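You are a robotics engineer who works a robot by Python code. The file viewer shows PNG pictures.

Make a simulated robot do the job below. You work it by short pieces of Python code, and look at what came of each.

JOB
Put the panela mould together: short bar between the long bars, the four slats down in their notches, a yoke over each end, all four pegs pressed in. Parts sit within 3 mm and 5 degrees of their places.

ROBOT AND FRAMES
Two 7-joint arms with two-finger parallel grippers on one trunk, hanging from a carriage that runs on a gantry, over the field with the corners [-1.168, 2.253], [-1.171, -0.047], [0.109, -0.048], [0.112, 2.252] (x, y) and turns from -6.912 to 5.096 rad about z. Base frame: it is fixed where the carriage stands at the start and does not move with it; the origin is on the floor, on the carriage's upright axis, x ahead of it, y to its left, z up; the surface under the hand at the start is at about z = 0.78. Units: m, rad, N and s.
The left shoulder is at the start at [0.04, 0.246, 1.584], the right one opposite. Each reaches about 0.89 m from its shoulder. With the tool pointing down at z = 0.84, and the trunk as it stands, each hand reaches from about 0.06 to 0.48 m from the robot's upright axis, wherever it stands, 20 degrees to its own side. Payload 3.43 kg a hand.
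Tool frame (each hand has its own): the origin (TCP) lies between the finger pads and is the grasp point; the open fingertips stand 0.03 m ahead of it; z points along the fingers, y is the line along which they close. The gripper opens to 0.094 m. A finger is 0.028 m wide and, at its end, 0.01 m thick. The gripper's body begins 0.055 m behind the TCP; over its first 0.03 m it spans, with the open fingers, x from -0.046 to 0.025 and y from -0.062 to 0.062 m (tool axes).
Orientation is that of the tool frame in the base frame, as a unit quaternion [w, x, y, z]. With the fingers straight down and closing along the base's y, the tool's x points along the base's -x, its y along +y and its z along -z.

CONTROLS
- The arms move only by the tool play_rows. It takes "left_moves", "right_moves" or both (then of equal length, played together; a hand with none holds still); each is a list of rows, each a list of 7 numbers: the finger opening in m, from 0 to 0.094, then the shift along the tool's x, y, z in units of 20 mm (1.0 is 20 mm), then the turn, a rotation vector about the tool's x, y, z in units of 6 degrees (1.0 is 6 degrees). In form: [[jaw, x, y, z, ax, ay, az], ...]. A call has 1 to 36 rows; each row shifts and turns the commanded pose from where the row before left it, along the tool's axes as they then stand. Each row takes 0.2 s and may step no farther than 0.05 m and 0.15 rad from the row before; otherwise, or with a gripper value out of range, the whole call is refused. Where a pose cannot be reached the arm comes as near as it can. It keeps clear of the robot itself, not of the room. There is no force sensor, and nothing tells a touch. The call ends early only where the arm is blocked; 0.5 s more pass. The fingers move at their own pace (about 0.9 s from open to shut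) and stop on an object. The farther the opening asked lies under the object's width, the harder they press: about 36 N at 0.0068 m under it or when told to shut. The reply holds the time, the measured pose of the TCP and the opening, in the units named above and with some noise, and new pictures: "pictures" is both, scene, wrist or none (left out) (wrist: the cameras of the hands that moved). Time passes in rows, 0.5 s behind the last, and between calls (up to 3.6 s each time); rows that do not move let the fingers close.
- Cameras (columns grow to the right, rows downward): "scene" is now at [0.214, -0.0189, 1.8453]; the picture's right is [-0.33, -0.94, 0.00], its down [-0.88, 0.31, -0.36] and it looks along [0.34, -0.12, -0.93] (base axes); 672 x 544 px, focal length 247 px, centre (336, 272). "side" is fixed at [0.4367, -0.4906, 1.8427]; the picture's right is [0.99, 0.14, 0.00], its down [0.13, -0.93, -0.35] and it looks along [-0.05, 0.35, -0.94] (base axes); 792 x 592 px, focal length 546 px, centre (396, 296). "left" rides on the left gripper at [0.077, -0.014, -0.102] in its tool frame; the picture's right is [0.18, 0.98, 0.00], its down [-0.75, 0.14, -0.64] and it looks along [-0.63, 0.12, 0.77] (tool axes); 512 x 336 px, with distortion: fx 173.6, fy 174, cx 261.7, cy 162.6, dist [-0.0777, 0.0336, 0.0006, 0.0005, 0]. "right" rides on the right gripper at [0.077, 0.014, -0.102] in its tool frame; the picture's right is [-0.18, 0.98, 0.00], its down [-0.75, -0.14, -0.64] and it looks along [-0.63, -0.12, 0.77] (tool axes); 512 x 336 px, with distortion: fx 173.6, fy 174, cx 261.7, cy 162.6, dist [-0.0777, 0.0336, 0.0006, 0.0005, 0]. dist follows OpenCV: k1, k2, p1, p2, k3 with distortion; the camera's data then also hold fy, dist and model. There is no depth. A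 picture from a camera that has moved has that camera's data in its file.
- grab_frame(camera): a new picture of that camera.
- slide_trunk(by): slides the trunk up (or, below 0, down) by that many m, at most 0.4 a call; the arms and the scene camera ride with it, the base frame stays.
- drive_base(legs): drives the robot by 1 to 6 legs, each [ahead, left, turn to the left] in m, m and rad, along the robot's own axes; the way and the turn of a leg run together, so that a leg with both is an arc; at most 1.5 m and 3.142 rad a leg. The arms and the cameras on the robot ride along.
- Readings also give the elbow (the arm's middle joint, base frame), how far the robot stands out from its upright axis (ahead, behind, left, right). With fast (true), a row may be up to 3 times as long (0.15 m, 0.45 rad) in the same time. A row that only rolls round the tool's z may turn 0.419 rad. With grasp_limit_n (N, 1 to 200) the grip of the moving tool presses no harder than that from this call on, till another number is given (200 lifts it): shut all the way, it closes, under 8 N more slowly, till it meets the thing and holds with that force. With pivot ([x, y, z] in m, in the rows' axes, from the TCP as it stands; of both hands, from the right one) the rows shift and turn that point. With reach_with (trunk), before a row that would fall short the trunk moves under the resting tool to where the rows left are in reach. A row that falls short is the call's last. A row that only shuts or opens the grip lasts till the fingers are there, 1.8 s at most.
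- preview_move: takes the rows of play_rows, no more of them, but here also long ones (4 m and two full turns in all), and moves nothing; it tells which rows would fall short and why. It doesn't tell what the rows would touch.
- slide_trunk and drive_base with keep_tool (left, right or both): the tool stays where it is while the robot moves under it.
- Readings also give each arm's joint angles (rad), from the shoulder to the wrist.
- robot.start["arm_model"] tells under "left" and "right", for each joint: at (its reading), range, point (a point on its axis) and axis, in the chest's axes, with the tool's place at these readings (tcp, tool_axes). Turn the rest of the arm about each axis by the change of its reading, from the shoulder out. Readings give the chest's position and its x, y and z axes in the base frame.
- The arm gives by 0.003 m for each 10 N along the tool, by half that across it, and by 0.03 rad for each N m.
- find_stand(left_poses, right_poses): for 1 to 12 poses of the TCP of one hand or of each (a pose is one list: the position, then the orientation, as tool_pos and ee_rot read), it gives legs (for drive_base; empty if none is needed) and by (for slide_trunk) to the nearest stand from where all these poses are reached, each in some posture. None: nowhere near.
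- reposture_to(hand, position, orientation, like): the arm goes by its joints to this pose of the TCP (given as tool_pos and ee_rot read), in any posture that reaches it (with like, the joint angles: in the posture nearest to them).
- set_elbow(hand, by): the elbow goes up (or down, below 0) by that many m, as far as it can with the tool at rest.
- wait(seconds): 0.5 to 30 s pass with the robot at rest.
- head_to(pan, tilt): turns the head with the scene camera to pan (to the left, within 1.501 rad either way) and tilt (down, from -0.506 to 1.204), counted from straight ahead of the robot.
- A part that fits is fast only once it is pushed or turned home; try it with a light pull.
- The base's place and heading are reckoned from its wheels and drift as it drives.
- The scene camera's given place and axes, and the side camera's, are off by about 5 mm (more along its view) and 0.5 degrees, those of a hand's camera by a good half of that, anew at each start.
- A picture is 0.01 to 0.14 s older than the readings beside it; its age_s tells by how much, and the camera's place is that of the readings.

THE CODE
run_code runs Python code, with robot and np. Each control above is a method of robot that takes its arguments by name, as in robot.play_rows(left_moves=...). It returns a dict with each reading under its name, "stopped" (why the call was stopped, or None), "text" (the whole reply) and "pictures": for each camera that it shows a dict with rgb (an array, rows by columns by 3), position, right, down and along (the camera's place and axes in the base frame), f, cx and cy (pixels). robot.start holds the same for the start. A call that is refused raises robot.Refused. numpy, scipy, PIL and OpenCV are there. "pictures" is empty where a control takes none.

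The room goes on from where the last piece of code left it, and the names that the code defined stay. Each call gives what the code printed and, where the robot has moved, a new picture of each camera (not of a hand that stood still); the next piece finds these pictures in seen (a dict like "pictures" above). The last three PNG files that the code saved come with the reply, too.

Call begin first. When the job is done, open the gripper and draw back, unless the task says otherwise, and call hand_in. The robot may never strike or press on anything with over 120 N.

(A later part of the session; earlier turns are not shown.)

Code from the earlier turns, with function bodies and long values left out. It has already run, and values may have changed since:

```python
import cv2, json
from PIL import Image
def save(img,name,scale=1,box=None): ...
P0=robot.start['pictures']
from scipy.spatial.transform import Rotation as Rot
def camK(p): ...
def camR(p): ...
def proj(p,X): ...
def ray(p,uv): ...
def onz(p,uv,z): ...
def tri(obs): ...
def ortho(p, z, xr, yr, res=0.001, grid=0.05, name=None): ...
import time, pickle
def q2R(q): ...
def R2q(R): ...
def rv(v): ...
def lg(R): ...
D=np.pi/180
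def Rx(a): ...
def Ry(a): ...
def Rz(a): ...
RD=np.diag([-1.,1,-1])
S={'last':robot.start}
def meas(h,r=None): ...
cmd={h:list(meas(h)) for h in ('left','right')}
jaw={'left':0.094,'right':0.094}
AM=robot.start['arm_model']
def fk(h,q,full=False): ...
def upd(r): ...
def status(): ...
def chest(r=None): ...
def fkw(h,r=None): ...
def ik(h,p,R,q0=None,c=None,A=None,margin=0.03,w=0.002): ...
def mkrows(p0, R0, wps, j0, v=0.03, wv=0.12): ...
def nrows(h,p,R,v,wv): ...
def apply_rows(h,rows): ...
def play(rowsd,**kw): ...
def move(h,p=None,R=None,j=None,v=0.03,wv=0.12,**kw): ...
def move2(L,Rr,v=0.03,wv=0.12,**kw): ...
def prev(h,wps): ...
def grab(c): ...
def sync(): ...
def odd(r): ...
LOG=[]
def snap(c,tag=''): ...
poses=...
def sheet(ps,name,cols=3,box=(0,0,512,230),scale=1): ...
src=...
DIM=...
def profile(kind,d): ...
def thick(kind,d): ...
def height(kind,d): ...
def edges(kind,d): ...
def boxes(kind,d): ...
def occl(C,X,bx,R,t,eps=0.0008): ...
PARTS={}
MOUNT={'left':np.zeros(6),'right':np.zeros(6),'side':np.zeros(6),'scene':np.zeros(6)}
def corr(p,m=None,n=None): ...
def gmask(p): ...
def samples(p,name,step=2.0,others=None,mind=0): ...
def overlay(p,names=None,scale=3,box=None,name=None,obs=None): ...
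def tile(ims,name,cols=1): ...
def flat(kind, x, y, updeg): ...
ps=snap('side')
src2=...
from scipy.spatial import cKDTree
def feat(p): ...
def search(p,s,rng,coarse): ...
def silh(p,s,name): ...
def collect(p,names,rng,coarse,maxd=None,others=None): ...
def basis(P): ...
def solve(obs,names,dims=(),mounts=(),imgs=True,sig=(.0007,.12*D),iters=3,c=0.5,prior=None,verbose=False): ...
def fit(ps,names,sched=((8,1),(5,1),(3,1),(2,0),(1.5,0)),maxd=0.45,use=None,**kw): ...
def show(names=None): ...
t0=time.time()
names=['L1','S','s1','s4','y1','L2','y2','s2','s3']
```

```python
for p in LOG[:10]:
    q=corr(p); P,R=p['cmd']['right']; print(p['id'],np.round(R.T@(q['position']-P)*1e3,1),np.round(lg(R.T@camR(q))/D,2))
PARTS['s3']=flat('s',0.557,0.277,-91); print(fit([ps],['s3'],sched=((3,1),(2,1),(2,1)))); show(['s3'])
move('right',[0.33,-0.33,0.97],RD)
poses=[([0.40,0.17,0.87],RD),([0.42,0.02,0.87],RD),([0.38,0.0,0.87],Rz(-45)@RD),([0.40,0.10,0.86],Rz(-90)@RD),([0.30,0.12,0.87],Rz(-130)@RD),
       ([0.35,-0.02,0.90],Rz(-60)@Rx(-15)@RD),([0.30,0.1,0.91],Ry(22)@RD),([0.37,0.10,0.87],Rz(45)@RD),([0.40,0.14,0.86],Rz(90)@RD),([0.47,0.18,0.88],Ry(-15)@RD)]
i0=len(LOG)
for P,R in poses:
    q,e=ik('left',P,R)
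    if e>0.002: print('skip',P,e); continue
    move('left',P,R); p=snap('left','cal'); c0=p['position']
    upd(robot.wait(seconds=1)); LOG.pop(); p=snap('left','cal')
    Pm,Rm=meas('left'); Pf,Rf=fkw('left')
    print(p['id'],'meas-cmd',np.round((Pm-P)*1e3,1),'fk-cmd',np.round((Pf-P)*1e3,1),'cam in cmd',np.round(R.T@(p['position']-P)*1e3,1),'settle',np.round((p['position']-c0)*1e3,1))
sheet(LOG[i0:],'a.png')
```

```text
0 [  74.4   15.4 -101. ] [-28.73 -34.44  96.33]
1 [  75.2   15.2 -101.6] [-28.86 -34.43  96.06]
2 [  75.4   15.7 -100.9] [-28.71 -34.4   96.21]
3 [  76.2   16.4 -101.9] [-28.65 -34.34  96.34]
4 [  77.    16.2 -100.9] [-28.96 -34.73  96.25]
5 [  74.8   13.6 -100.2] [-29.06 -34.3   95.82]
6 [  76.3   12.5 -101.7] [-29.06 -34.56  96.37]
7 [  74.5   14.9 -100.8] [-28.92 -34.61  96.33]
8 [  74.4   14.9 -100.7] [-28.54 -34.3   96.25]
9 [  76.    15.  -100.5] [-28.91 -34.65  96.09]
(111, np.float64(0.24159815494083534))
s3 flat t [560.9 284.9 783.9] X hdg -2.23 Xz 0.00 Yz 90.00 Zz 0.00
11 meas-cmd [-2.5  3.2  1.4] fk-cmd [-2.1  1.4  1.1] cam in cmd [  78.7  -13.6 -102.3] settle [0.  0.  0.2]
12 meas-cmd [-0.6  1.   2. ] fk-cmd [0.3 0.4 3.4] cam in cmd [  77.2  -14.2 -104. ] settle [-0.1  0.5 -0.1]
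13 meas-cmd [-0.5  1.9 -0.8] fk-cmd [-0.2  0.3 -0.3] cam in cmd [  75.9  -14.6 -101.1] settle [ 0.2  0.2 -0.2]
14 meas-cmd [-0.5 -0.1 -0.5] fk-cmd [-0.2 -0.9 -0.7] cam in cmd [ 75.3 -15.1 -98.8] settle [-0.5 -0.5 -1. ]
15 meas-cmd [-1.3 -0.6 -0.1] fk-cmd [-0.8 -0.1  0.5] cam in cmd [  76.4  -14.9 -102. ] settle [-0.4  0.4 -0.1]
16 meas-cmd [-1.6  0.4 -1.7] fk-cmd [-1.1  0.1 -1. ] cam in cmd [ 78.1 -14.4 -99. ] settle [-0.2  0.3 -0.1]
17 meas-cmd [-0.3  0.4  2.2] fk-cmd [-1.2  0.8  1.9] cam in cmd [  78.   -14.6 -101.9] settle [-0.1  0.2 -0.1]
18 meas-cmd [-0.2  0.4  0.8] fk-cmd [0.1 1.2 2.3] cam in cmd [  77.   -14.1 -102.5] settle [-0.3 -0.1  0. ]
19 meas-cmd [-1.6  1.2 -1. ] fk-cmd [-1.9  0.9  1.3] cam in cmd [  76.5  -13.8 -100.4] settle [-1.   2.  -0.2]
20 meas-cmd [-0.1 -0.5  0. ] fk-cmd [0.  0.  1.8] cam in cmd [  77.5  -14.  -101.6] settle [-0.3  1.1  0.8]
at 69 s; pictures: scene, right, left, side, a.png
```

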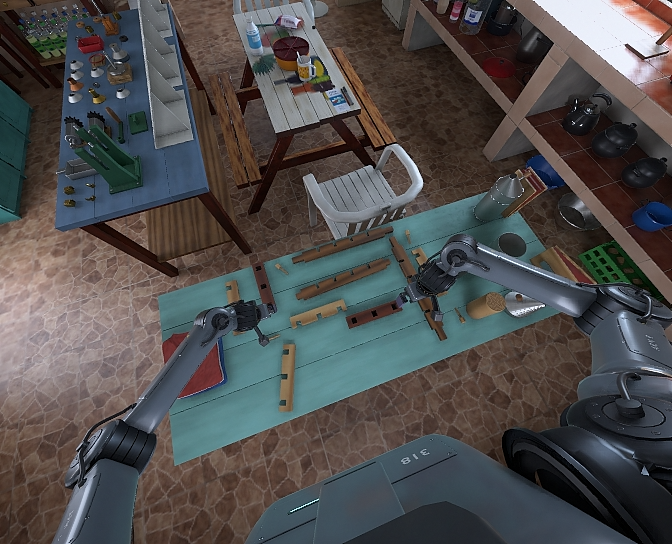

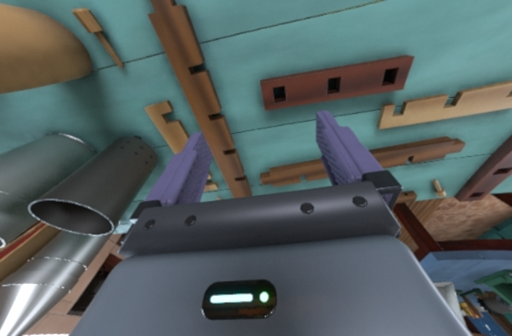

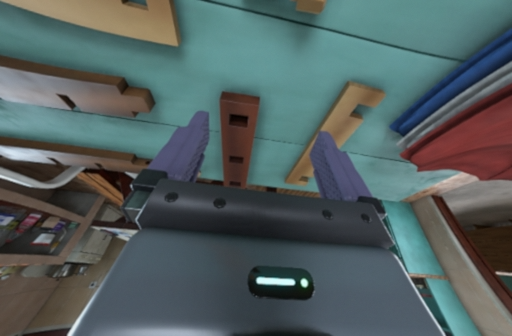

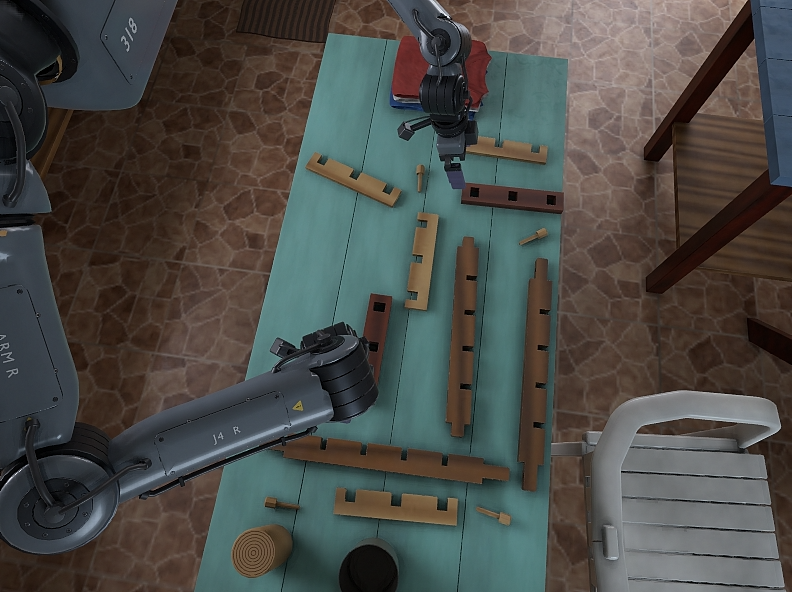

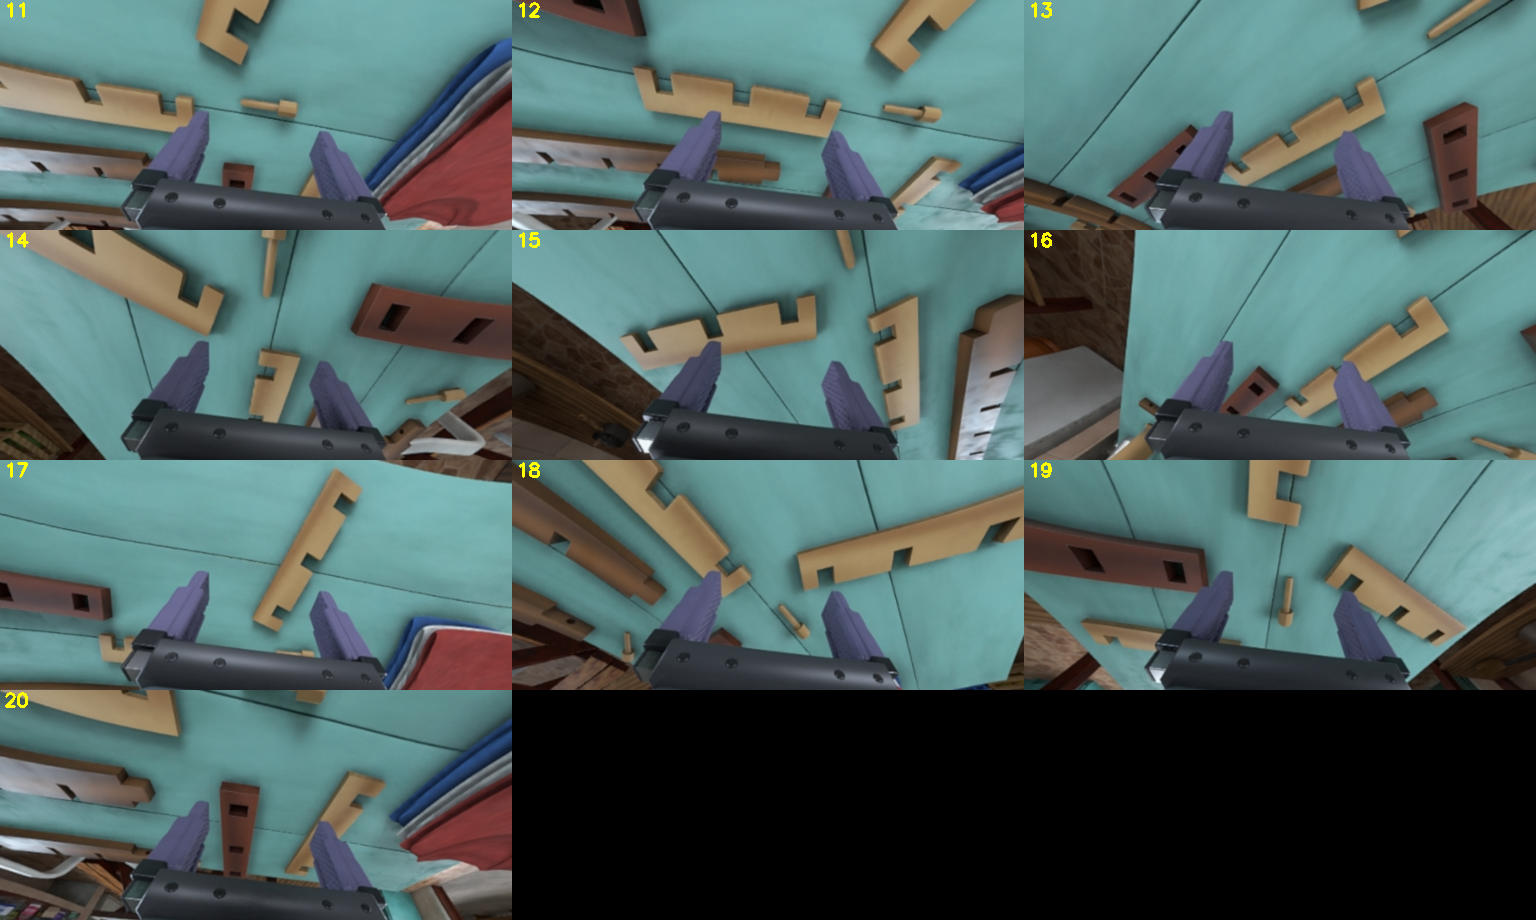

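```python
LP=LOG[11:21]
print(fit(LP,[],use=['s1','y1','y2','S','s2'],sched=((8,1),(5,1),(3,1)),mounts=('left',),imgs=False,maxd=.35))
print(fit(LP,['s3','s2','y2'],use=['s1','y1','y2','S','s2','s3'],sched=((5,1),(3,1)),mounts=('left',),maxd=.35))
print(fit(LOG[:21],names,sched=((2.5,0),(2,0),(1.5,0)),dims=tuple(DIM),mounts=('right','left','side')))
print({k:round(float(v)*1e3,2) for k,v in DIM.items()}); show()
for k,m in MOUNT.items(): print(k,m[:3]*1e3,m[3:]/D)
for p in LOG[:10]+LP:
    h=p['cam']; q=corr(p); P,R=p['cmd'][h]; Pm,Rm=meas(h,p['rd']); Pf,Rf=fkw(h,p['rd'])
    print(p['id'],'n',np.round(p['n'][:3]*1e3,1),np.round(p['n'][3:]/D,2),'cmd',np.round(R.T@(q['position']-P)*1e3,1),np.round(lg(R.T@camR(q))/D,2),'meas',np.round(Rm.T@(q['position']-Pm)*1e3,1),'fk',np.round(Rf.T@(q['position']-Pf)*1e3,1))
def crop(p,c,w=40,h=30,s=8):
    x,y=int(c[0]),int(c[1]); im=cv2.copyMakeBorder(p['rgb'],100,100,100,100,cv2.BORDER_CONSTANT)
    return cv2.resize(im[y+100-h:y+100+h,x+100-w:x+100+w],None,fx=s,fy=s,interpolation=cv2.INTER_CUBIC)
tile([crop(LOG[11],(270,107)),crop(LOG[12],(400,112)),crop(LOG[14],(272,35)),crop(LOG[19],(262,140)),crop(LOG[7],(90,180)),crop(LOG[7],(65,118))],'a.png',2)
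```

```text
(4262, np.float64(0.7834729513206274))
(4497, np.float64(0.2587971059036367))
(21705, np.float64(0.14703300773271738))
{'bH': 44.87, 'bT': 17.12, 'bL': 364.78, 'tH': 22.77, 'tl': 47.4, 'ts': 23.86, 'bP': 74.91, 'bN': 10.61, 'bD': 22.35, 'sL': 220.11, 'sH': 44.89, 'sT': 9.29, 'sP': 83.02, 'sN': 18.68, 'sD': 22.55, 'yL': 219.44, 'yH': 44.56, 'yT': 16.87, 'yW': 18.64, 'yM': 23.37, 'zt': 780.16}
L1 flat t [ 399.5 -424.7  788.7] X hdg -179.27 Xz 0.00 Yz 90.00 Zz 0.00
L2 flat t [ 668.3 -214.3  788.7] X hdg 89.93 Xz 0.00 Yz 90.00 Zz 0.00
S flat t [ 521.2 -161.9  788.7] X hdg 92.45 Xz 0.00 Yz 90.00 Zz 0.00
s1 flat t [421.3 -17.8 784.8] X hdg 90.09 Xz 0.00 Yz 90.00 Zz 0.00
s2 flat t [244.1 156.2 784.8] X hdg -19.02 Xz 0.00 Yz 90.00 Zz 0.00
s3 flat t [558.3 282.1 784.8] X hdg -2.08 Xz 0.00 Yz 90.00 Zz 0.00
s4 flat t [ 434.1 -503.7  784.8] X hdg 2.98 Xz 0.00 Yz 90.00 Zz 0.00
y1 flat t [ 347.4 -220.4  788.6] X hdg 89.04 Xz 0.00 Yz 90.00 Zz 0.00
y2 flat t [597.9 155.  788.6] X hdg -178.82 Xz 0.00 Yz 90.00 Zz 0.00
left [-0.0683  0.1044 -3.5952] [-0.2845 -0.3438  0.1857]
right [1.3523 0.0267 1.3541] [0.423  0.2332 0.0359]
side [1.0157 1.2921 6.0224] [-0.1779 -0.221   0.0669]
scene [0. 0. 0.] [0. 0. 0.]
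0 n [ 1.4  0.8 -0.3] [-0.07  0.04 -0.06] cmd [  74.3   15.1 -100.8] [-28.82 -34.39  96.13] meas [ 76.6  14.3 -99.5] fk [ 75.7  16.6 -99.4]
1 n [ 0.   0.1 -0.5] [-0.02  0.06 -0.02] cmd [  75.4   15.2 -101.5] [-28.9  -34.39  95.87] meas [  74.7   14.5 -100.3] fk [ 75.   15.6 -99.7]
2 n [ 0.   0.4 -0.7] [ 0.01 -0.01 -0.06] cmd [  75.3   15.7 -100.8] [-28.76 -34.35  96.01] meas [ 75.9  15.5 -99.9] fk [ 75.5  15.5 -99.2]
3 n [-0.6  0.   0.8] [-0.09  0.04 -0.01] cmd [  76.2   16.3 -101.8] [-28.66 -34.28  96.13] meas [ 74.6  15.  -99.8] fk [  75.5   15.8 -100. ]
4 n [-0.6 -0.7  0.3] [-0.05  0.1  -0.09] cmd [  77.3   16.  -100.7] [-28.95 -34.65  96.07] meas [  76.6   15.8 -100.3] fk [ 76.6  15.8 -99.5]
5 n [-0.9 -0.7  0.4] [ 0.05 -0.01  0.39] cmd [  75.5   13.  -100. ] [-29.14 -34.28  95.62] meas [  75.2   15.6 -101.2] fk [  76.2   15.  -100.2]
6 n [-0.1  0.2  0.1] [-0.07 -0.03 -0.05] cmd [  76.1   12.2 -101.3] [-29.08 -34.6   96.16] meas [  75.5   15.3 -101.4] fk [ 75.5  15.3 -99.8]
7 n [-0.2 -1.7  0.5] [-0.09 -0.08  0.09] cmd [  74.5   14.9 -100.6] [-28.99 -34.54  96.15] meas [  75.7   14.  -101.5] fk [  74.9   15.2 -100.2]
8 n [ 0.5  1.1 -0.5] [ 0.12  0.11 -0.04] cmd [  74.4   14.6 -100.6] [-28.6  -34.23  96.07] meas [ 77.7  14.7 -97.9] fk [ 77.3  15.4 -99.9]
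9 n [-0.3 -0.1  0. ] [ 0.05 -0.13 -0.07] cmd [  76.    14.7 -100.4] [-29.01 -34.54  95.94] meas [ 75.1  13.9 -99.7] fk [ 76.3  15.4 -99.5]
11 n [-0.5  0.4 -0.3] [ 0.06 -0.04 -0.03] cmd [  81.4  -13.7 -104.8] [-33.4  -27.97  76.19] meas [  78.9  -16.9 -103.4] fk [  79.2  -15.2 -103.8]
12 n [ 0.2  0.2 -0.4] [0.09 0.06 0.01] cmd [  79.2  -14.5 -106.4] [-33.36 -27.99  76.19] meas [  78.6  -15.5 -104.4] fk [  79.3  -15.  -103.1]
13 n [-0.1  0.5  0.1] [-0.01  0.04  0.01] cmd [  78.5  -14.8 -104. ] [-33.05 -27.91  76.13] meas [  77.4  -15.9 -104.3] fk [  78.6  -15.  -104. ]
14 n [0.4 0.8 1.3] [-0.02  0.13 -0.13] cmd [  78.3  -15.2 -103. ] [-33.29 -28.01  76.34] meas [  78.7  -14.5 -103.3] fk [  79.3  -14.8 -103.5]
15 n [-0.8 -0.1 -0.8] [-0.03 -0.01  0.08] cmd [  78.   -15.9 -104. ] [-33.48 -27.9   76.13] meas [  79.6  -14.3 -104. ] fk [  78.9  -14.7 -103.3]
16 n [ 0.4 -0.3  0.1] [-0.09  0.05  0.1 ] cmd [  79.8  -14.7 -102. ] [-33.16 -27.97  75.91] meas [  79.1  -14.3 -103.6] fk [  79.4  -14.3 -103. ]
17 n [-0.1  0.2  0.1] [0.14 0.06 0.  ] cmd [  80.3  -14.9 -104.8] [-33.47 -28.04  76.2 ] meas [  78.7  -15.5 -103.2] fk [  78.3  -15.7 -103.6]
18 n [ 0.7  0.6 -0.2] [-0.09 -0.03 -0.08] cmd [  78.3  -14.6 -105.1] [-33.18 -28.05  76.33] meas [  78.7  -15.2 -104.1] fk [  79.1  -15.7 -102.8]
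19 n [ 0.1 -0.7  0.5] [0.06 0.05 0.04] cmd [  79.4  -14.4 -103.7] [-33.67 -28.21  76.16] meas [  80.2  -15.8 -105. ] fk [  79.8  -16.2 -102.8]
20 n [ 0.4 -0.9 -0. ] [-0.01  0.02 -0.05] cmd [  79.3  -15.4 -104.3] [-33.43 -27.84  76.3 ] meas [  79.5  -14.7 -104.1] fk [  79.9  -15.2 -102.6]
at 69 s; pictures: a.png
```

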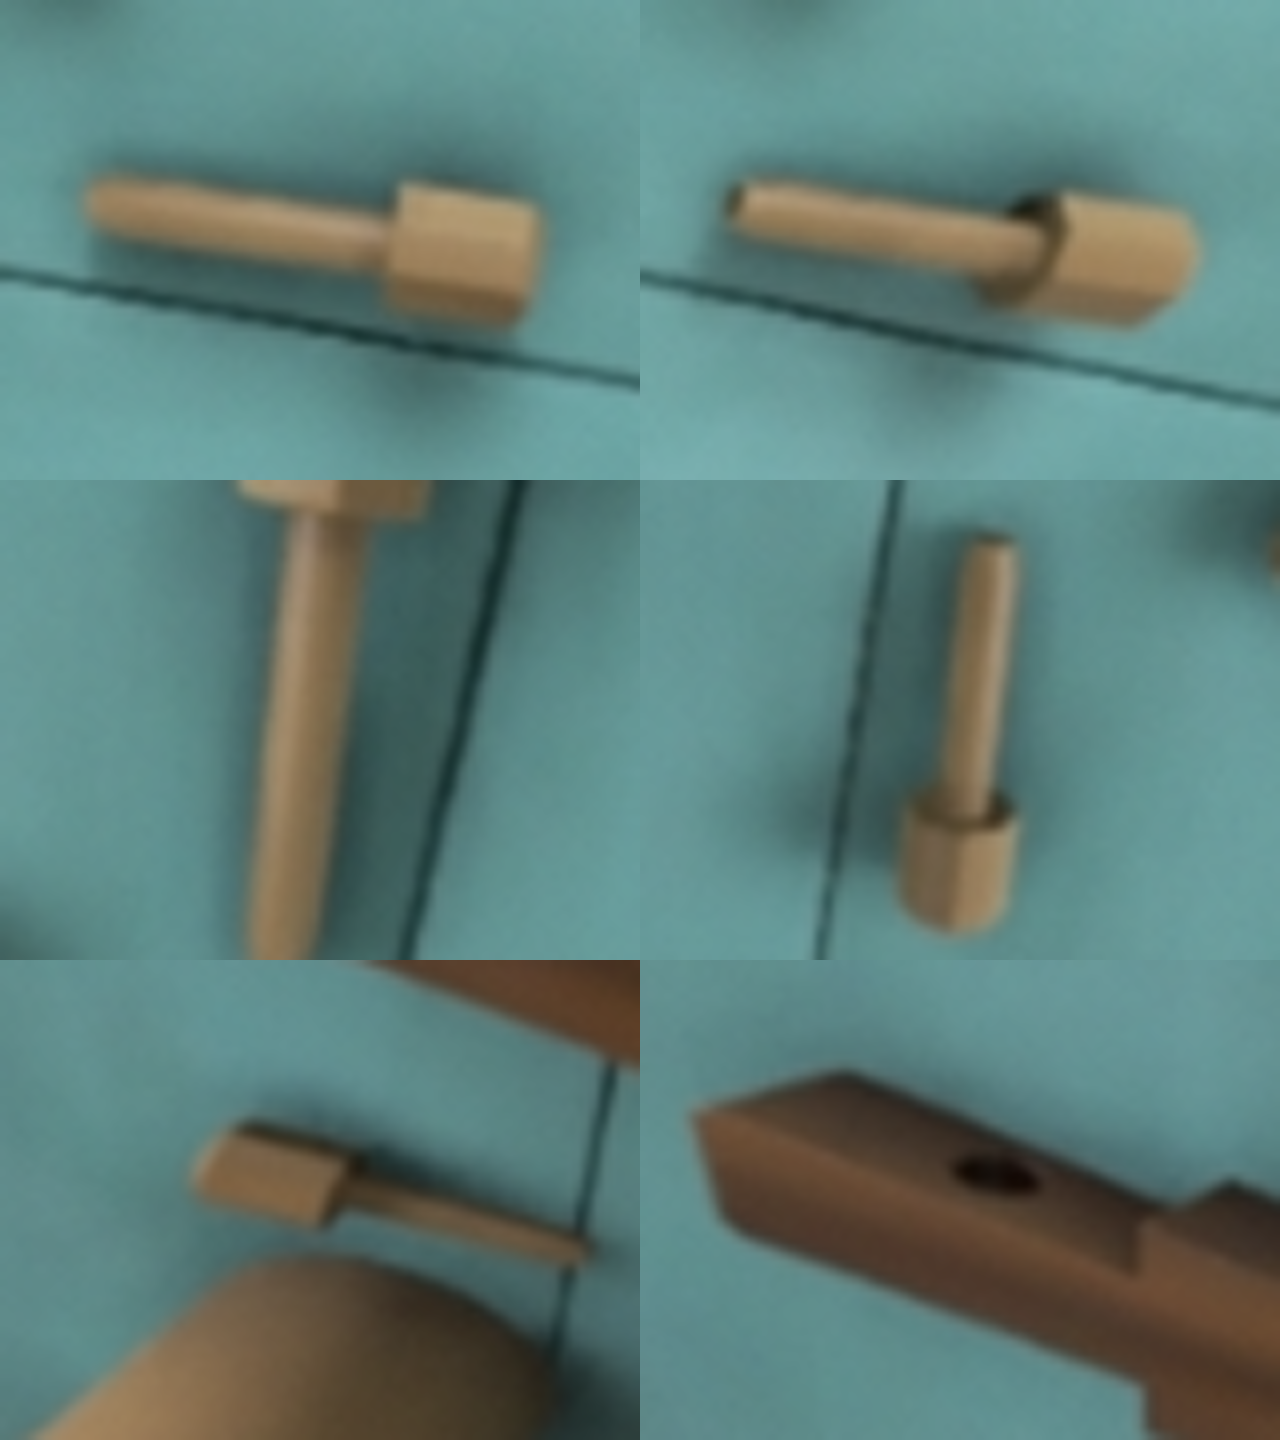

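```python
CT={}
for h,L in (('right',LOG[:10]),('left',LP)):
    a=[];b=[];c=[];d=[]
    for p in L:
        q=corr(p); Pm,Rm=meas(h,p['rd']); Pf,Rf=fkw(h,p['rd'])
        a.append(Rm.T@(q['position']-Pm)); b.append(Rm.T@camR(q)); c.append(Rf.T@(q['position']-Pf)); d.append(Rf.T@camR(q))
    CT[h]=dict(p=np.mean(a,0),R=Rot.from_matrix(np.array(b)).mean().as_matrix(),pf=np.mean(c,0),Rf=Rot.from_matrix(np.array(d)).mean().as_matrix())
    print(h,CT[h]['p'],CT[h]['pf'],lg(CT[h]['R']@CT[h]['Rf'].T)/D)
def cam2tool(p,usen=True):
    h=p['cam']; q=corr(p,n=None if usen else np.zeros(6)); R=camR(q)@CT[h]['R'].T; return q['position']-R@CT[h]['p'],R
def est(h,p=None):
    # blend of the three noisy readings
    rd=S['last'] if p is None else p['rd']
    Pm,Rm=meas(h,rd); Pf,Rf=fkw(h,rd); Pc=Pf+Rf@CT[h]['pf']; Rf=Rf@CT[h]['Rf']@CT[h]['R'].T; Pf=Pc-Rf@CT[h]['p']
    Ps=[Pm,Pf];Rs=[Rm,Rf];w=[.22,.39]
    if p is not None: a,b=cam2tool(p,False); Ps.append(a);Rs.append(b);w.append(.39)
    w=np.array(w)/sum(w); return w@np.array(Ps),Rot.from_matrix(np.array(Rs)).mean(w).as_matrix()
qL=[0.2,0.1,-0.4,1.5,0,-1.5,0.4]; qR=[-0.1,0.1,0.2,1.7,0,-1.5,-0.3]
for cz in (1.48,1.40):
  for H in ([0.36,-0.05,0.93],[0.36,0.0,0.96],[0.42,0,0.93]):
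    H=np.array(H)
    a=ik('left',H+[0,0.016,0.016],Rx(-45)@RD,qL,c=[0,0,cz]); b=ik('right',H+[0.06,-0.016,0.016],Rx(45)@RD,qR,c=[0,0,cz])
    print(cz,H,np.round(a[0],2),round(a[1]*1e3,1),np.round(b[0],2),round(b[1]*1e3,1))
print((Rx(-45)@RD)[:,2])
status()
# tall things at the right
for nm,uv in (('metal cyl rim',(369,571)),('wood cyl top',(254,552))): print(nm,[onz(corr(ps),uv,z)[:2] for z in (0.85,0.9,0.95)])
tile([ortho(corr(ps),0.78,(0.08,0.75),(-0.8,-0.3),0.001),ortho(corr(LOG[6]),0.78,(0.08,0.75),(-0.8,-0.3),0.001),ortho(corr(dict(P0['right'],cam='right')),0.78,(0.08,0.75),(-0.8,-0.3),0.001)],'a.png',3)
```

```text
right [ 0.0758  0.0149 -0.1002] [ 0.0758  0.0156 -0.0998] [-0.0003 -0.0243 -0.0112]
left [ 0.0789 -0.0153 -0.1039] [ 0.0792 -0.0152 -0.1032] [ 0.0273 -0.0556 -0.0128]
1.48 [ 0.36 -0.05  0.93] [-0.01 -0.17  0.    1.42 -1.35 -0.94  1.29] 0.1 [ 0.22 -0.37  0.65  1.22 -1.44 -1.35  0.87] 22.7
1.48 [0.36 0.   0.96] [ 0.04  0.12 -0.2   1.58 -1.41 -0.66  1.63] 0.1 [ 0.21 -0.37 -0.01  1.37  1.44 -1.98 -1.37] 27.9
1.48 [0.42 0.   0.93] [ 0.18 -0.07  0.04  1.23 -1.42 -0.85  1.33] 0.1 [ 0.36 -0.37  0.62  1.02 -1.2  -1.36  0.73] 0.1
1.4 [ 0.36 -0.05  0.93] [-0.02 -0.37 -0.31  1.69  1.44 -1.95 -1.13] 17.5 [ 0.11 -0.37  0.03  1.63  1.23 -1.98 -1.17] 7.1
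1.4 [0.36 0.   0.96] [-0.09 -0.37 -0.21  1.87  1.23 -1.98 -1.02] 2.1 [ 0.11 -0.37 -0.15  1.67  1.32 -1.98 -1.09] 6.4
1.4 [0.42 0.   0.93] [ 0.15 -0.37 -0.11  1.54  1.44 -1.98 -1.26] 6.4 [ 0.37 -0.37 -0.01  1.29  1.44 -1.98 -1.3 ] 16.9
[ 0.     -0.7071 -0.7071]
left p [0.4699 0.1795 0.88  ] dp mm [-0.1 -0.5  0. ] dR deg [0.11 0.18 0.01] gap 0.0939 q [ 0.524  0.536 -1.073  1.36  -0.773 -0.846  1.719]
right p [ 0.3298 -0.3296  0.9696] dp mm [-0.2  0.4 -0.4] dR deg [ 0.   -0.11 -0.23] gap 0.094 q [ 0.319  1.012 -0.806  1.861 -1.312 -0.627  2.093]
chest [-0.0009, 0.0001, 1.4818] base [-0.0006, 0.0014, -0.002] t 69.0 stopped None
metal cyl rim [array([ 0.4059, -0.6068]), array([ 0.4075, -0.6009]), array([ 0.4091, -0.5949])]
wood cyl top [array([ 0.2144, -0.6056]), array([ 0.2257, -0.5997]), array([ 0.237 , -0.5939])]
at 69 s; pictures: a.png
```

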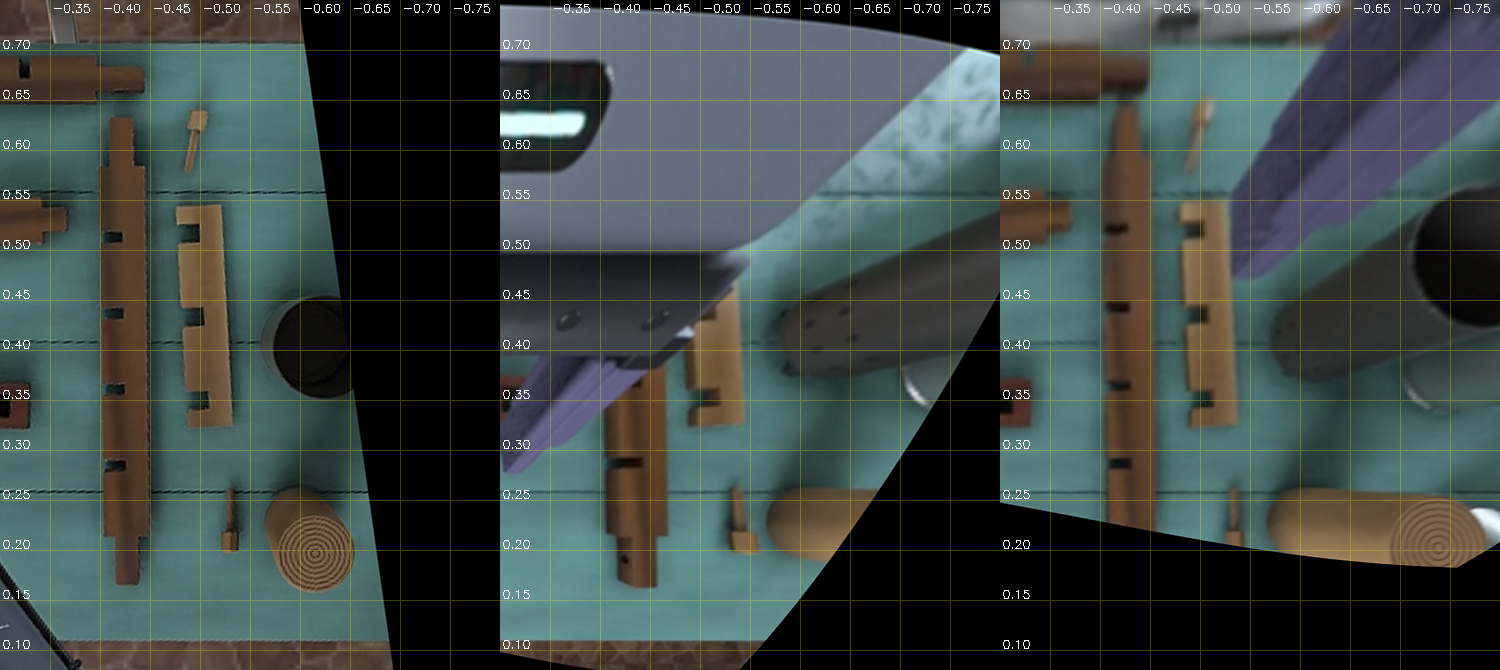

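```python
def iks(h,p,R,c=None,n=10,seed=0):
    rng=np.random.default_rng(seed); rg=np.array(AM[h]['range']); best=None
    for mg in (0.5,0.35,0.2,0.05):
        for i in range(n//2):
            q0=np.array([0.1,rng.uniform(0.1,1.1),rng.uniform(-1.2,0.3),1.5,rng.uniform(-1,0.5),rng.uniform(-1.5,-.5),rng.uniform(-2,2)])
            if h=='right' and False: pass
            q,e=ik(h,p,R,q0,c=c,margin=mg)
            if e<0.001: return mg,np.round(q,2)
    return 0,np.round(e*1e3,1)
print(AM['left']['axis']);print(AM['right']['axis'])
for cz in (1.48,1.40):
  for H in ([0.36,0.0,0.94],[0.42,0,0.98]):
   for pit in (0,20):
    H=np.array(H); G=Ry(-pit)
    print(cz,H,pit,iks('left',H+[0,0.016,0.016],G@Rx(-45)@RD,c=[0,0,cz]),iks('right',H+[0.0,-0.016,0.016],G@Rx(45)@RD,c=[0,0,cz]))
```

```text
[[0.0, -1.0, 0.0], [0.977, 0.0, 0.2134], [-0.2122, 0.1038, 0.9717], [-0.4548, -0.8906, -0.0042], [-0.1377, 0.0657, 0.9883], [-0.4305, -0.9026, 0.0], [0.0001, 0.0, 1.0]]
[[0.0, -1.0, 0.0], [-0.9834, 0.0, 0.1812], [-0.1811, 0.036, -0.9828], [-0.2733, -0.9618, 0.0151], [0.1645, -0.0622, -0.9844], [-0.3539, -0.9353, 0.0], [0.0001, 0.0, -1.0]]
1.48 [0.36 0.   0.94] 0 (0.5, array([ 0.28,  0.5 , -0.81,  1.6 , -0.97, -0.28,  1.85])) (0.5, array([ 0.28,  0.5 , -0.81,  1.6 , -0.97, -0.28,  1.85]))
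1.48 [0.36 0.   0.94] 20 (0.5, array([-0.04,  0.39, -0.53,  1.72, -0.79, -0.45,  1.3 ])) (0.5, array([-0.04,  0.39, -0.53,  1.72, -0.79, -0.45,  1.3 ]))
1.48 [0.42 0.   0.98] 0 (0.5, array([ 0.54,  0.53, -0.98,  1.54, -0.97, -0.15,  2.01])) (0.5, array([ 0.54,  0.53, -0.98,  1.54, -0.97, -0.15,  2.01]))
1.48 [0.42 0.   0.98] 20 (0.5, array([ 0.11,  0.33, -0.46,  1.67, -0.96, -0.49,  1.4 ])) (0.5, array([ 0.11,  0.33, -0.46,  1.67, -0.96, -0.49,  1.4 ]))
1.4 [0.36 0.   0.94] 0 (0.5, array([ 0.46,  0.64, -0.96,  1.85, -0.97, -0.25,  2.16])) (0.5, array([ 0.46,  0.64, -0.96,  1.85, -0.97, -0.25,  2.16]))
1.4 [0.36 0.   0.94] 20 (0.5, array([ 0.  ,  0.45, -0.51,  1.95, -0.94, -0.54,  1.56])) (0.5, array([ 0.  ,  0.45, -0.51,  1.95, -0.94, -0.54,  1.56]))
1.4 [0.42 0.   0.98] 0 (0.5, array([ 0.73,  0.64, -1.1 ,  1.77, -0.97, -0.11,  2.29])) (0.5, array([ 0.73,  0.64, -1.1 ,  1.77, -0.97, -0.11,  2.29]))
1.4 [0.42 0.   0.98] 20 (0.5, array([ 0.3 ,  0.53, -0.66,  1.89, -0.97, -0.45,  1.8 ])) (0.5, array([ 0.3 ,  0.53, -0.66,  1.89, -0.97, -0.45,  1.8 ]))
at 69 s; pictures: none, as the robot has not moved
```

```python
src3=r'''
ZT=DIM['zt']
def flipZ(nm): PARTS[nm]['R']=PARTS[nm]['R']@np.diag([-1.,1,-1])   # yokes only
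def graspA(h,nm,oA,tip=0.002):
    P=PARTS[nm]; X,Y,Z=P['R'].T
    R=np.c_[X,Z,-Y] if h=='right' else np.c_[-X,-Z,-Y]
    p=P['t']+R[:,0]*oA; p=np.array([p[0],p[1],ZT+0.03+tip]); return p,R
def hold(h,t=0.6): return play({h:[[jaw[h],0,0,0,0,0,0]]*int(round(t/.2))})
def grip(h,j,**kw): return play({h:[[j,0,0,0,0,0,0]]},**kw)
def err(h,P=None,R=None,snapit=True):
    p=snap(h) if snapit else None
    a,b=est(h,p); P=cmd[h][0] if P is None else P; R=cmd[h][1] if R is None else R
    return a-P,lg(b@R.T),p
def goto(h,P,R,tol=0.0006,tolr=0.25,n=2,**kw):
    move(h,P,R,**kw)
    for i in range(n):
        hold(h,.4); e,w,p=err(h,P,R)
        if np.abs(e).max()<tol and np.abs(w).max()<tolr*D: break
        move(h,cmd[h][0]-e*.8,rv(-w*.8)@cmd[h][1])
    else:
        hold(h,.4); e,w,p=err(h,P,R)
    print(h,'goto err mm',np.round(e*1e3,1),'deg',np.round(w/D,2)); return p
HELD={}
def attach(h,nm,p=None):
    a,R=est(h,p); P=PARTS[nm]; HELD[h]=dict(nm=nm,t=R.T@(P['t']-a),R=R.T@P['R']); P['mode']='free'
def place_held(h,p=None):
    a,R=est(h,p) if p is None or p['cam']!=h else cam2tool(p); H=HELD[h]; P=PARTS[H['nm']]; P['t']=a+R@H['t']; P['R']=R@H['R']
def fit_held(h,p=None,sched=((4,1),(2.5,1),(2,0),(1.5,0))):
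    p=p or snap(h); place_held(h,p); nm=HELD[h]['nm']
    res=fit([p],[nm],sched=sched,imgs=False); a,R=cam2tool(p); P=PARTS[nm]
    t=R.T@(P['t']-a); Rr=R.T@P['R']; print('held',nm,res,'t',np.round(t*1e3,1),'change',np.round((t-HELD[h]['t'])*1e3,1),'rot change',np.round(lg(Rr@HELD[h]['R'].T)/D,2))
    HELD[h].update(t=t,R=Rr); return p
def tool_for(h,t,R):
    H=HELD[h]; Rt=R@H['R'].T; return np.array(t)-Rt@H['t'],Rt
'''
exec(src3)
move('left',[0.36,0.22,0.97],RD)
flipZ('y1'); P,R=graspA('right','y1',-0.025); print(P,R)
print(prev('right',[(P+[0,0,0.06],R),(P,R)]))
move('right',P+[0,0,0.045],R,j=0.07); hold('right'); e,w,p=err('right'); print(e*1e3,w/D); status()
overlay(p,name='a.png');
```

```text
[ 0.3478 -0.1954  0.8122] [[-0.0168 -0.9999 -0.    ]
 [-0.9999  0.0168 -0.    ]
 [ 0.      0.     -1.    ]]
every row is in reach
[-0.8442 -1.5513  0.697 ] [ 0.0429 -0.1663  0.0122]
left p [0.3574 0.2215 0.9696] dp mm [-2.6  1.5 -0.4] dR deg [ 0.11 -0.11 -0.11] gap 0.0939 q [ 0.579  0.75  -1.063  1.785 -1.443 -0.705  2.37 ]
right p [ 0.3475 -0.1964  0.857 ] dp mm [-0.3 -1.  -0.2] dR deg [ 0.08 -0.24  0.07] gap 0.0702 q [ 0.538  0.639 -1.265  1.491 -1.023 -0.723  0.524]
chest [-0.0009, 0.0001, 1.4823] base [-0.0006, 0.0014, -0.002] t 74.2 stopped None
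at 74 s; pictures: scene, right, left, side, a.png
```

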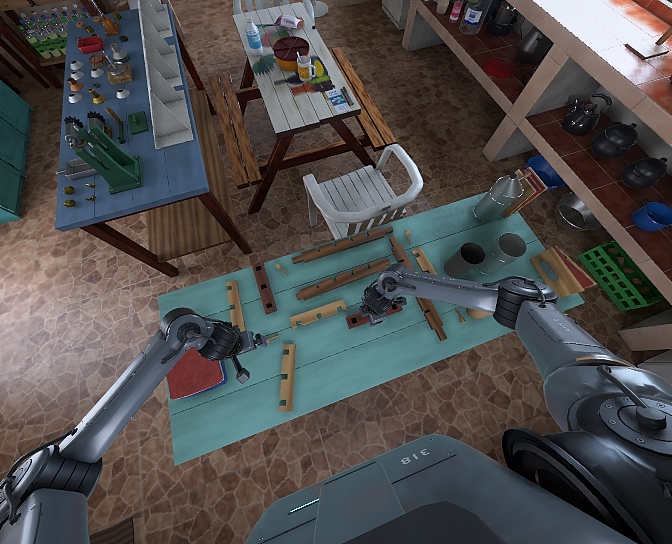

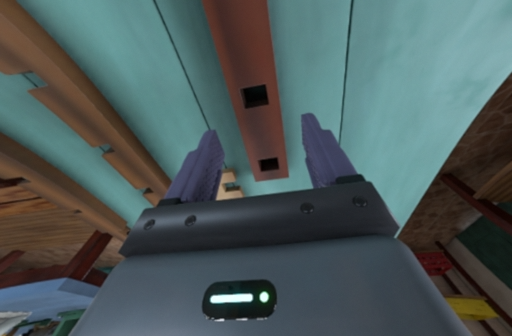

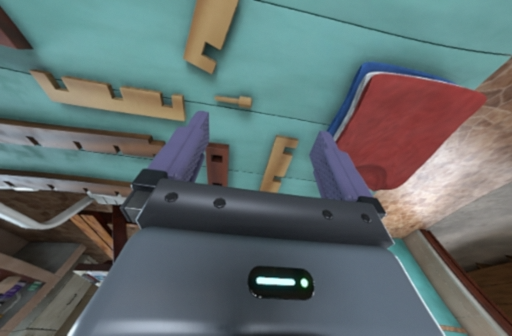

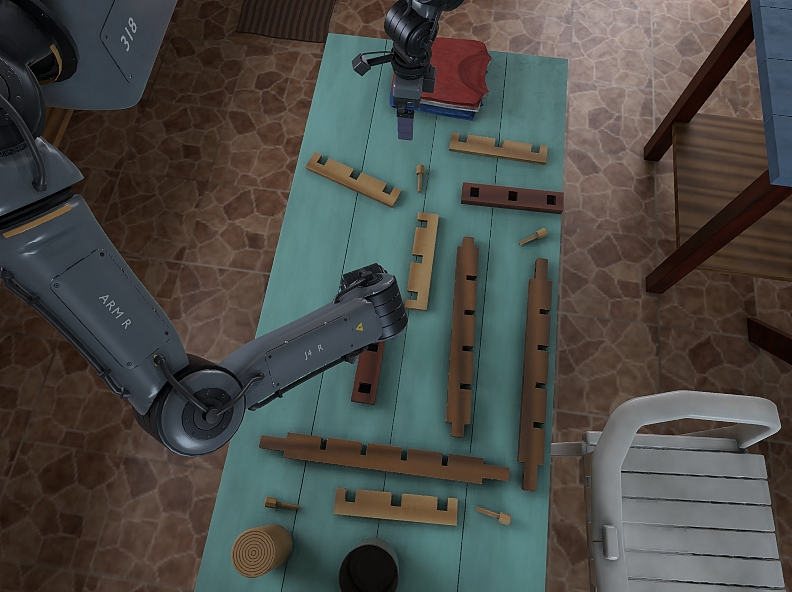

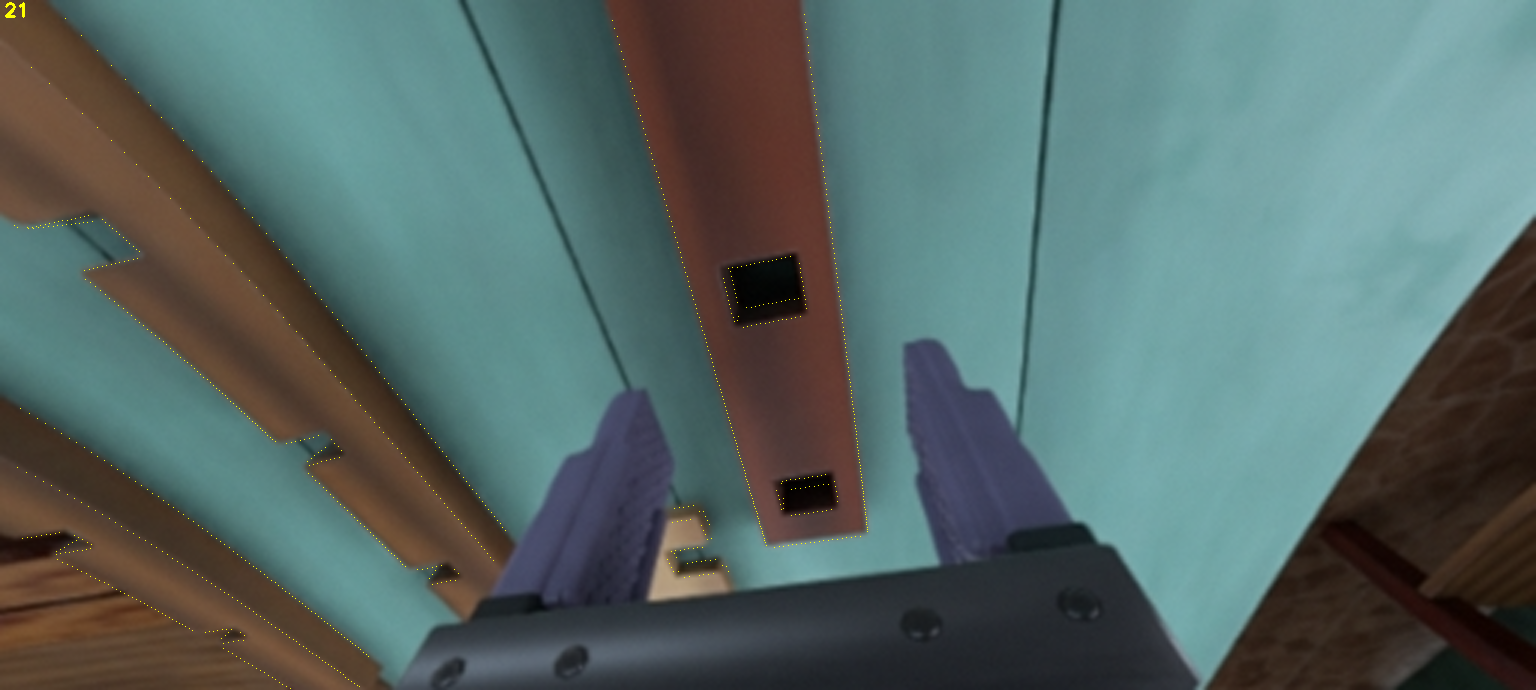

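```python
move('right',P+[0,0,0.006],R,v=0.015)
p=goto('right',P+[0,0,0.001],R,v=0.005,tol=0.001)
grip('right',0.03); hold('right',.4); status(); p=snap('right'); attach('right','y1',p)
move('right',cmd['right'][0]+[0,0,0.05],v=0.015); hold('right',.4)
p=fit_held('right'); overlay(p,name='a.png'); status(); print(HELD)
```

```text
right goto err mm [-0.2 -0.1 -0.3] deg [ 0.11 -0.14  0.03]
left p [0.3574 0.2214 0.9696] dp mm [-2.6  1.4 -0.4] dR deg [ 0.11 -0.11 -0.11] gap 0.0939 q [ 0.579  0.75  -1.063  1.785 -1.443 -0.705  2.37 ]
right p [ 0.3476 -0.1962  0.813 ] dp mm [-0.6 -2.2  0.5] dR deg [ 0.14 -0.37 -0.  ] gap 0.0442 q [ 0.517  0.574 -1.311  1.326 -0.874 -0.679  0.389]
chest [-0.0009, 0.0001, 1.4823] base [-0.0006, 0.0014, -0.002] t 79.1 stopped None
held y1 (186, np.float64(0.1461350173322472)) t [24.8 -0.6 23.8] change [ 0.1 -0.5 -0.4] rot change [ 2.03 -1.16 -0.17]
left p [0.3573 0.2215 0.9696] dp mm [-2.7  1.5 -0.4] dR deg [ 0.11 -0.11 -0.11] gap 0.0939 q [ 0.579  0.75  -1.063  1.785 -1.443 -0.705  2.37 ]
right p [ 0.3492 -0.1953  0.8626] dp mm [ 1.  -1.3  0.1] dR deg [ 0.22 -0.29  0.08] gap 0.0442 q [ 0.534  0.637 -1.248  1.499 -1.044 -0.728  0.529]
chest [-0.0009, 0.0001, 1.4823] base [-0.0006, 0.0014, -0.002] t 80.8 stopped None
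{'right': {'nm': 'y1', 't': array([ 0.0248, -0.0006,  0.0238]), 'R': array([[ 0.9998,  0.0183,  0.0033],
       [-0.0039,  0.0323,  0.9995],
       [ 0.0182, -0.9993,  0.0323]])}}
at 81 s; pictures: scene, right, side, a.png
```

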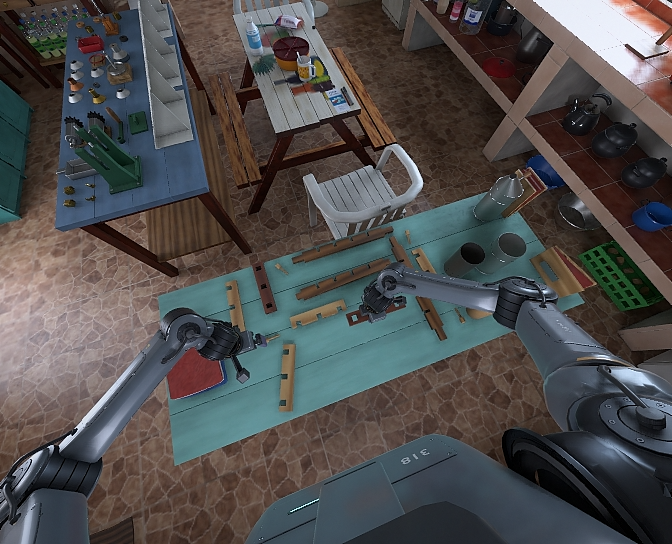

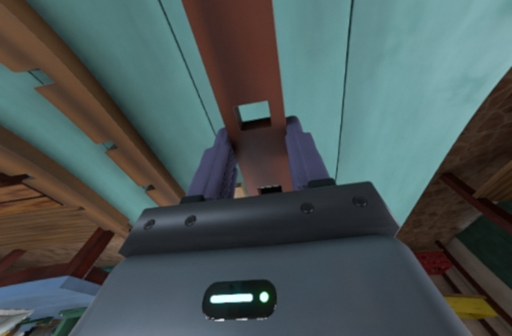

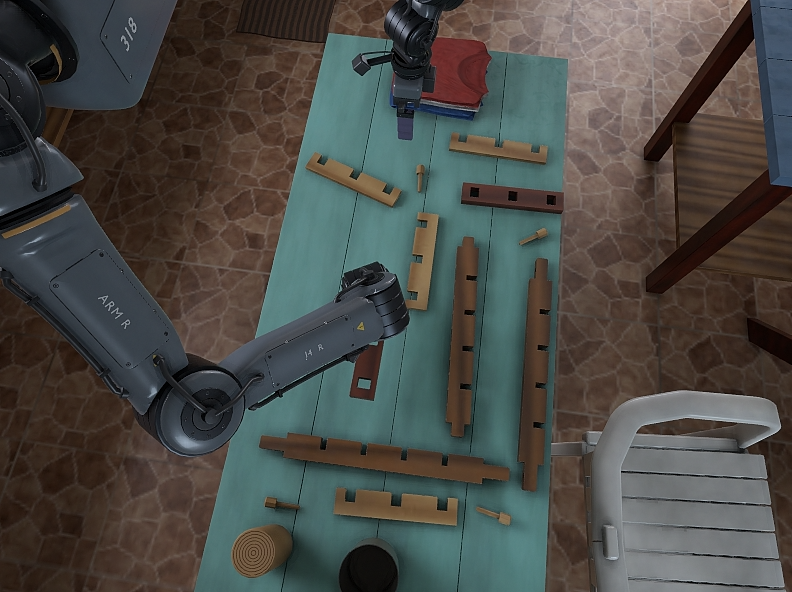

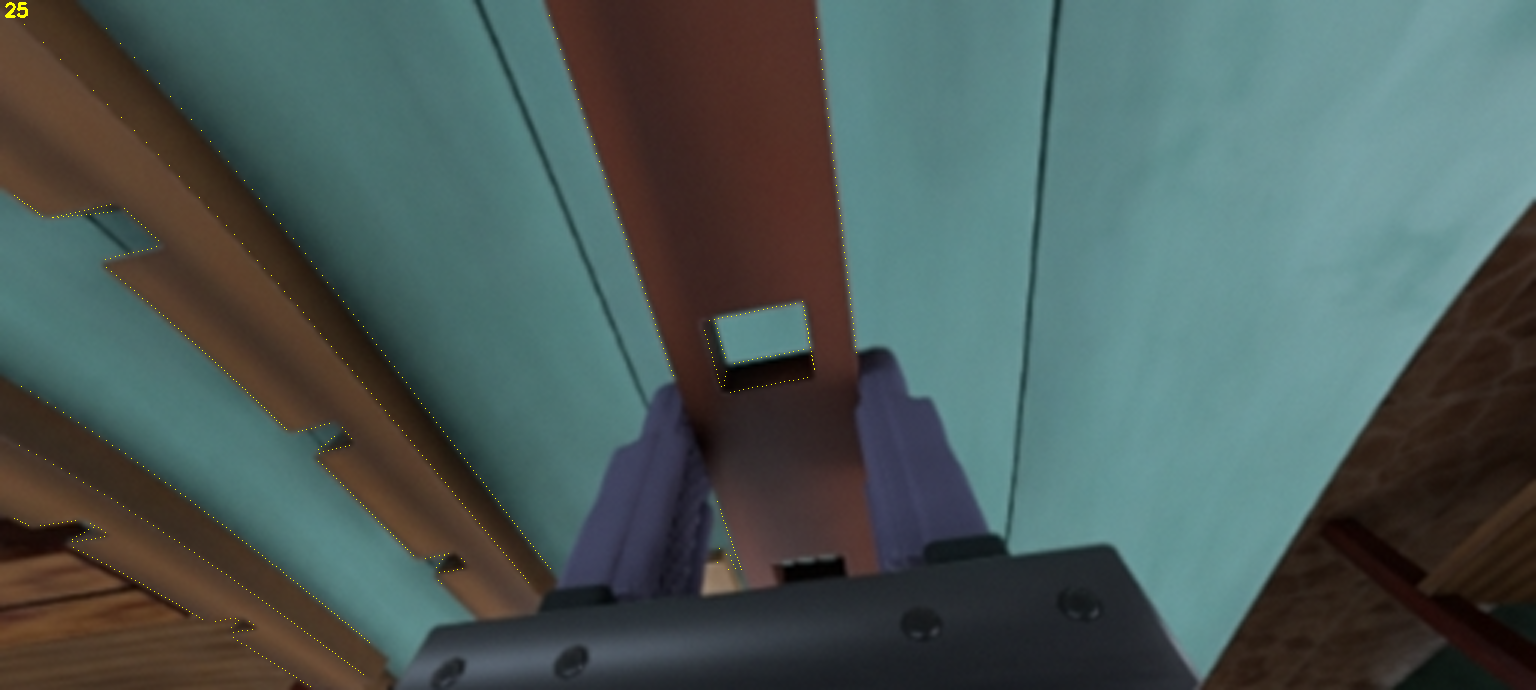

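```python
def nominalize(h):
    # the fingers set the held part's roll and yaw; keep only the pitch about the closing axis
    H=HELD[h]; N=np.round(H['R']); w=lg(H['R']@N.T); H['R']=rv([0,w[1],0])@N
def graspB(hA,oB,depth=0.033):
    nm=HELD[hA]['nm']; P=PARTS[nm]; X,Y,Z=P['R'].T; x=X*np.sign(X@cmd[hA][1][:,0]); R=np.c_[x,np.cross(-Z,x),-Z]
    return P['t']+x*oB+Z*(0.0225+0.03-depth),R
nominalize('right')
Hc=np.array([0.36,-0.02,0.96]); RA=Rx(45)@RD; PA=Hc-RA@HELD['right']['t']
print(prev('right',[(cmd['right'][0]+[0,0,0.06],cmd['right'][1]),([0.38,-0.12,0.96],RD),(PA,RA)]))
move('right',cmd['right'][0]+[0,0,0.06]); move('right',[0.38,-0.12,0.96],RD); move('right',PA,RA); hold('right')
place_held('right'); PB,RB=graspB('right',0.0415)
print(prev('left',[(PB-RB[:,2]*0.07,RB),(PB,RB)]))
move('left',PB-RB[:,2]*0.07,RB,j=0.045); hold('left'); status()
pl=snap('left'); pr=snap('right'); place_held('right',pr)
tile([overlay(pl,['y1']),overlay(pr,['y1'])],'a.png')
```

```text
every row is in reach
every row is in reach
left p [0.3184 0.0397 1.0246] dp mm [-1.2 -2.9  0.3] dR deg [ 0.11  0.21 -0.07] gap 0.0452 q [ 0.401  0.771 -1.035  1.96  -0.846 -0.244  2.124]
right p [ 0.3854 -0.038   0.9786] dp mm [ 0.6 -1.5  1.3] dR deg [ 0.18 -0.45  0.19] gap 0.0301 q [ 0.634  0.681 -1.276  1.649 -0.724 -0.058  2.096]
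chest [0.0013, 0.0, 1.4826] base [-0.0006, 0.0014, -0.002] t 89.9 stopped None
at 90 s; pictures: scene, right, left, side, a.png
```

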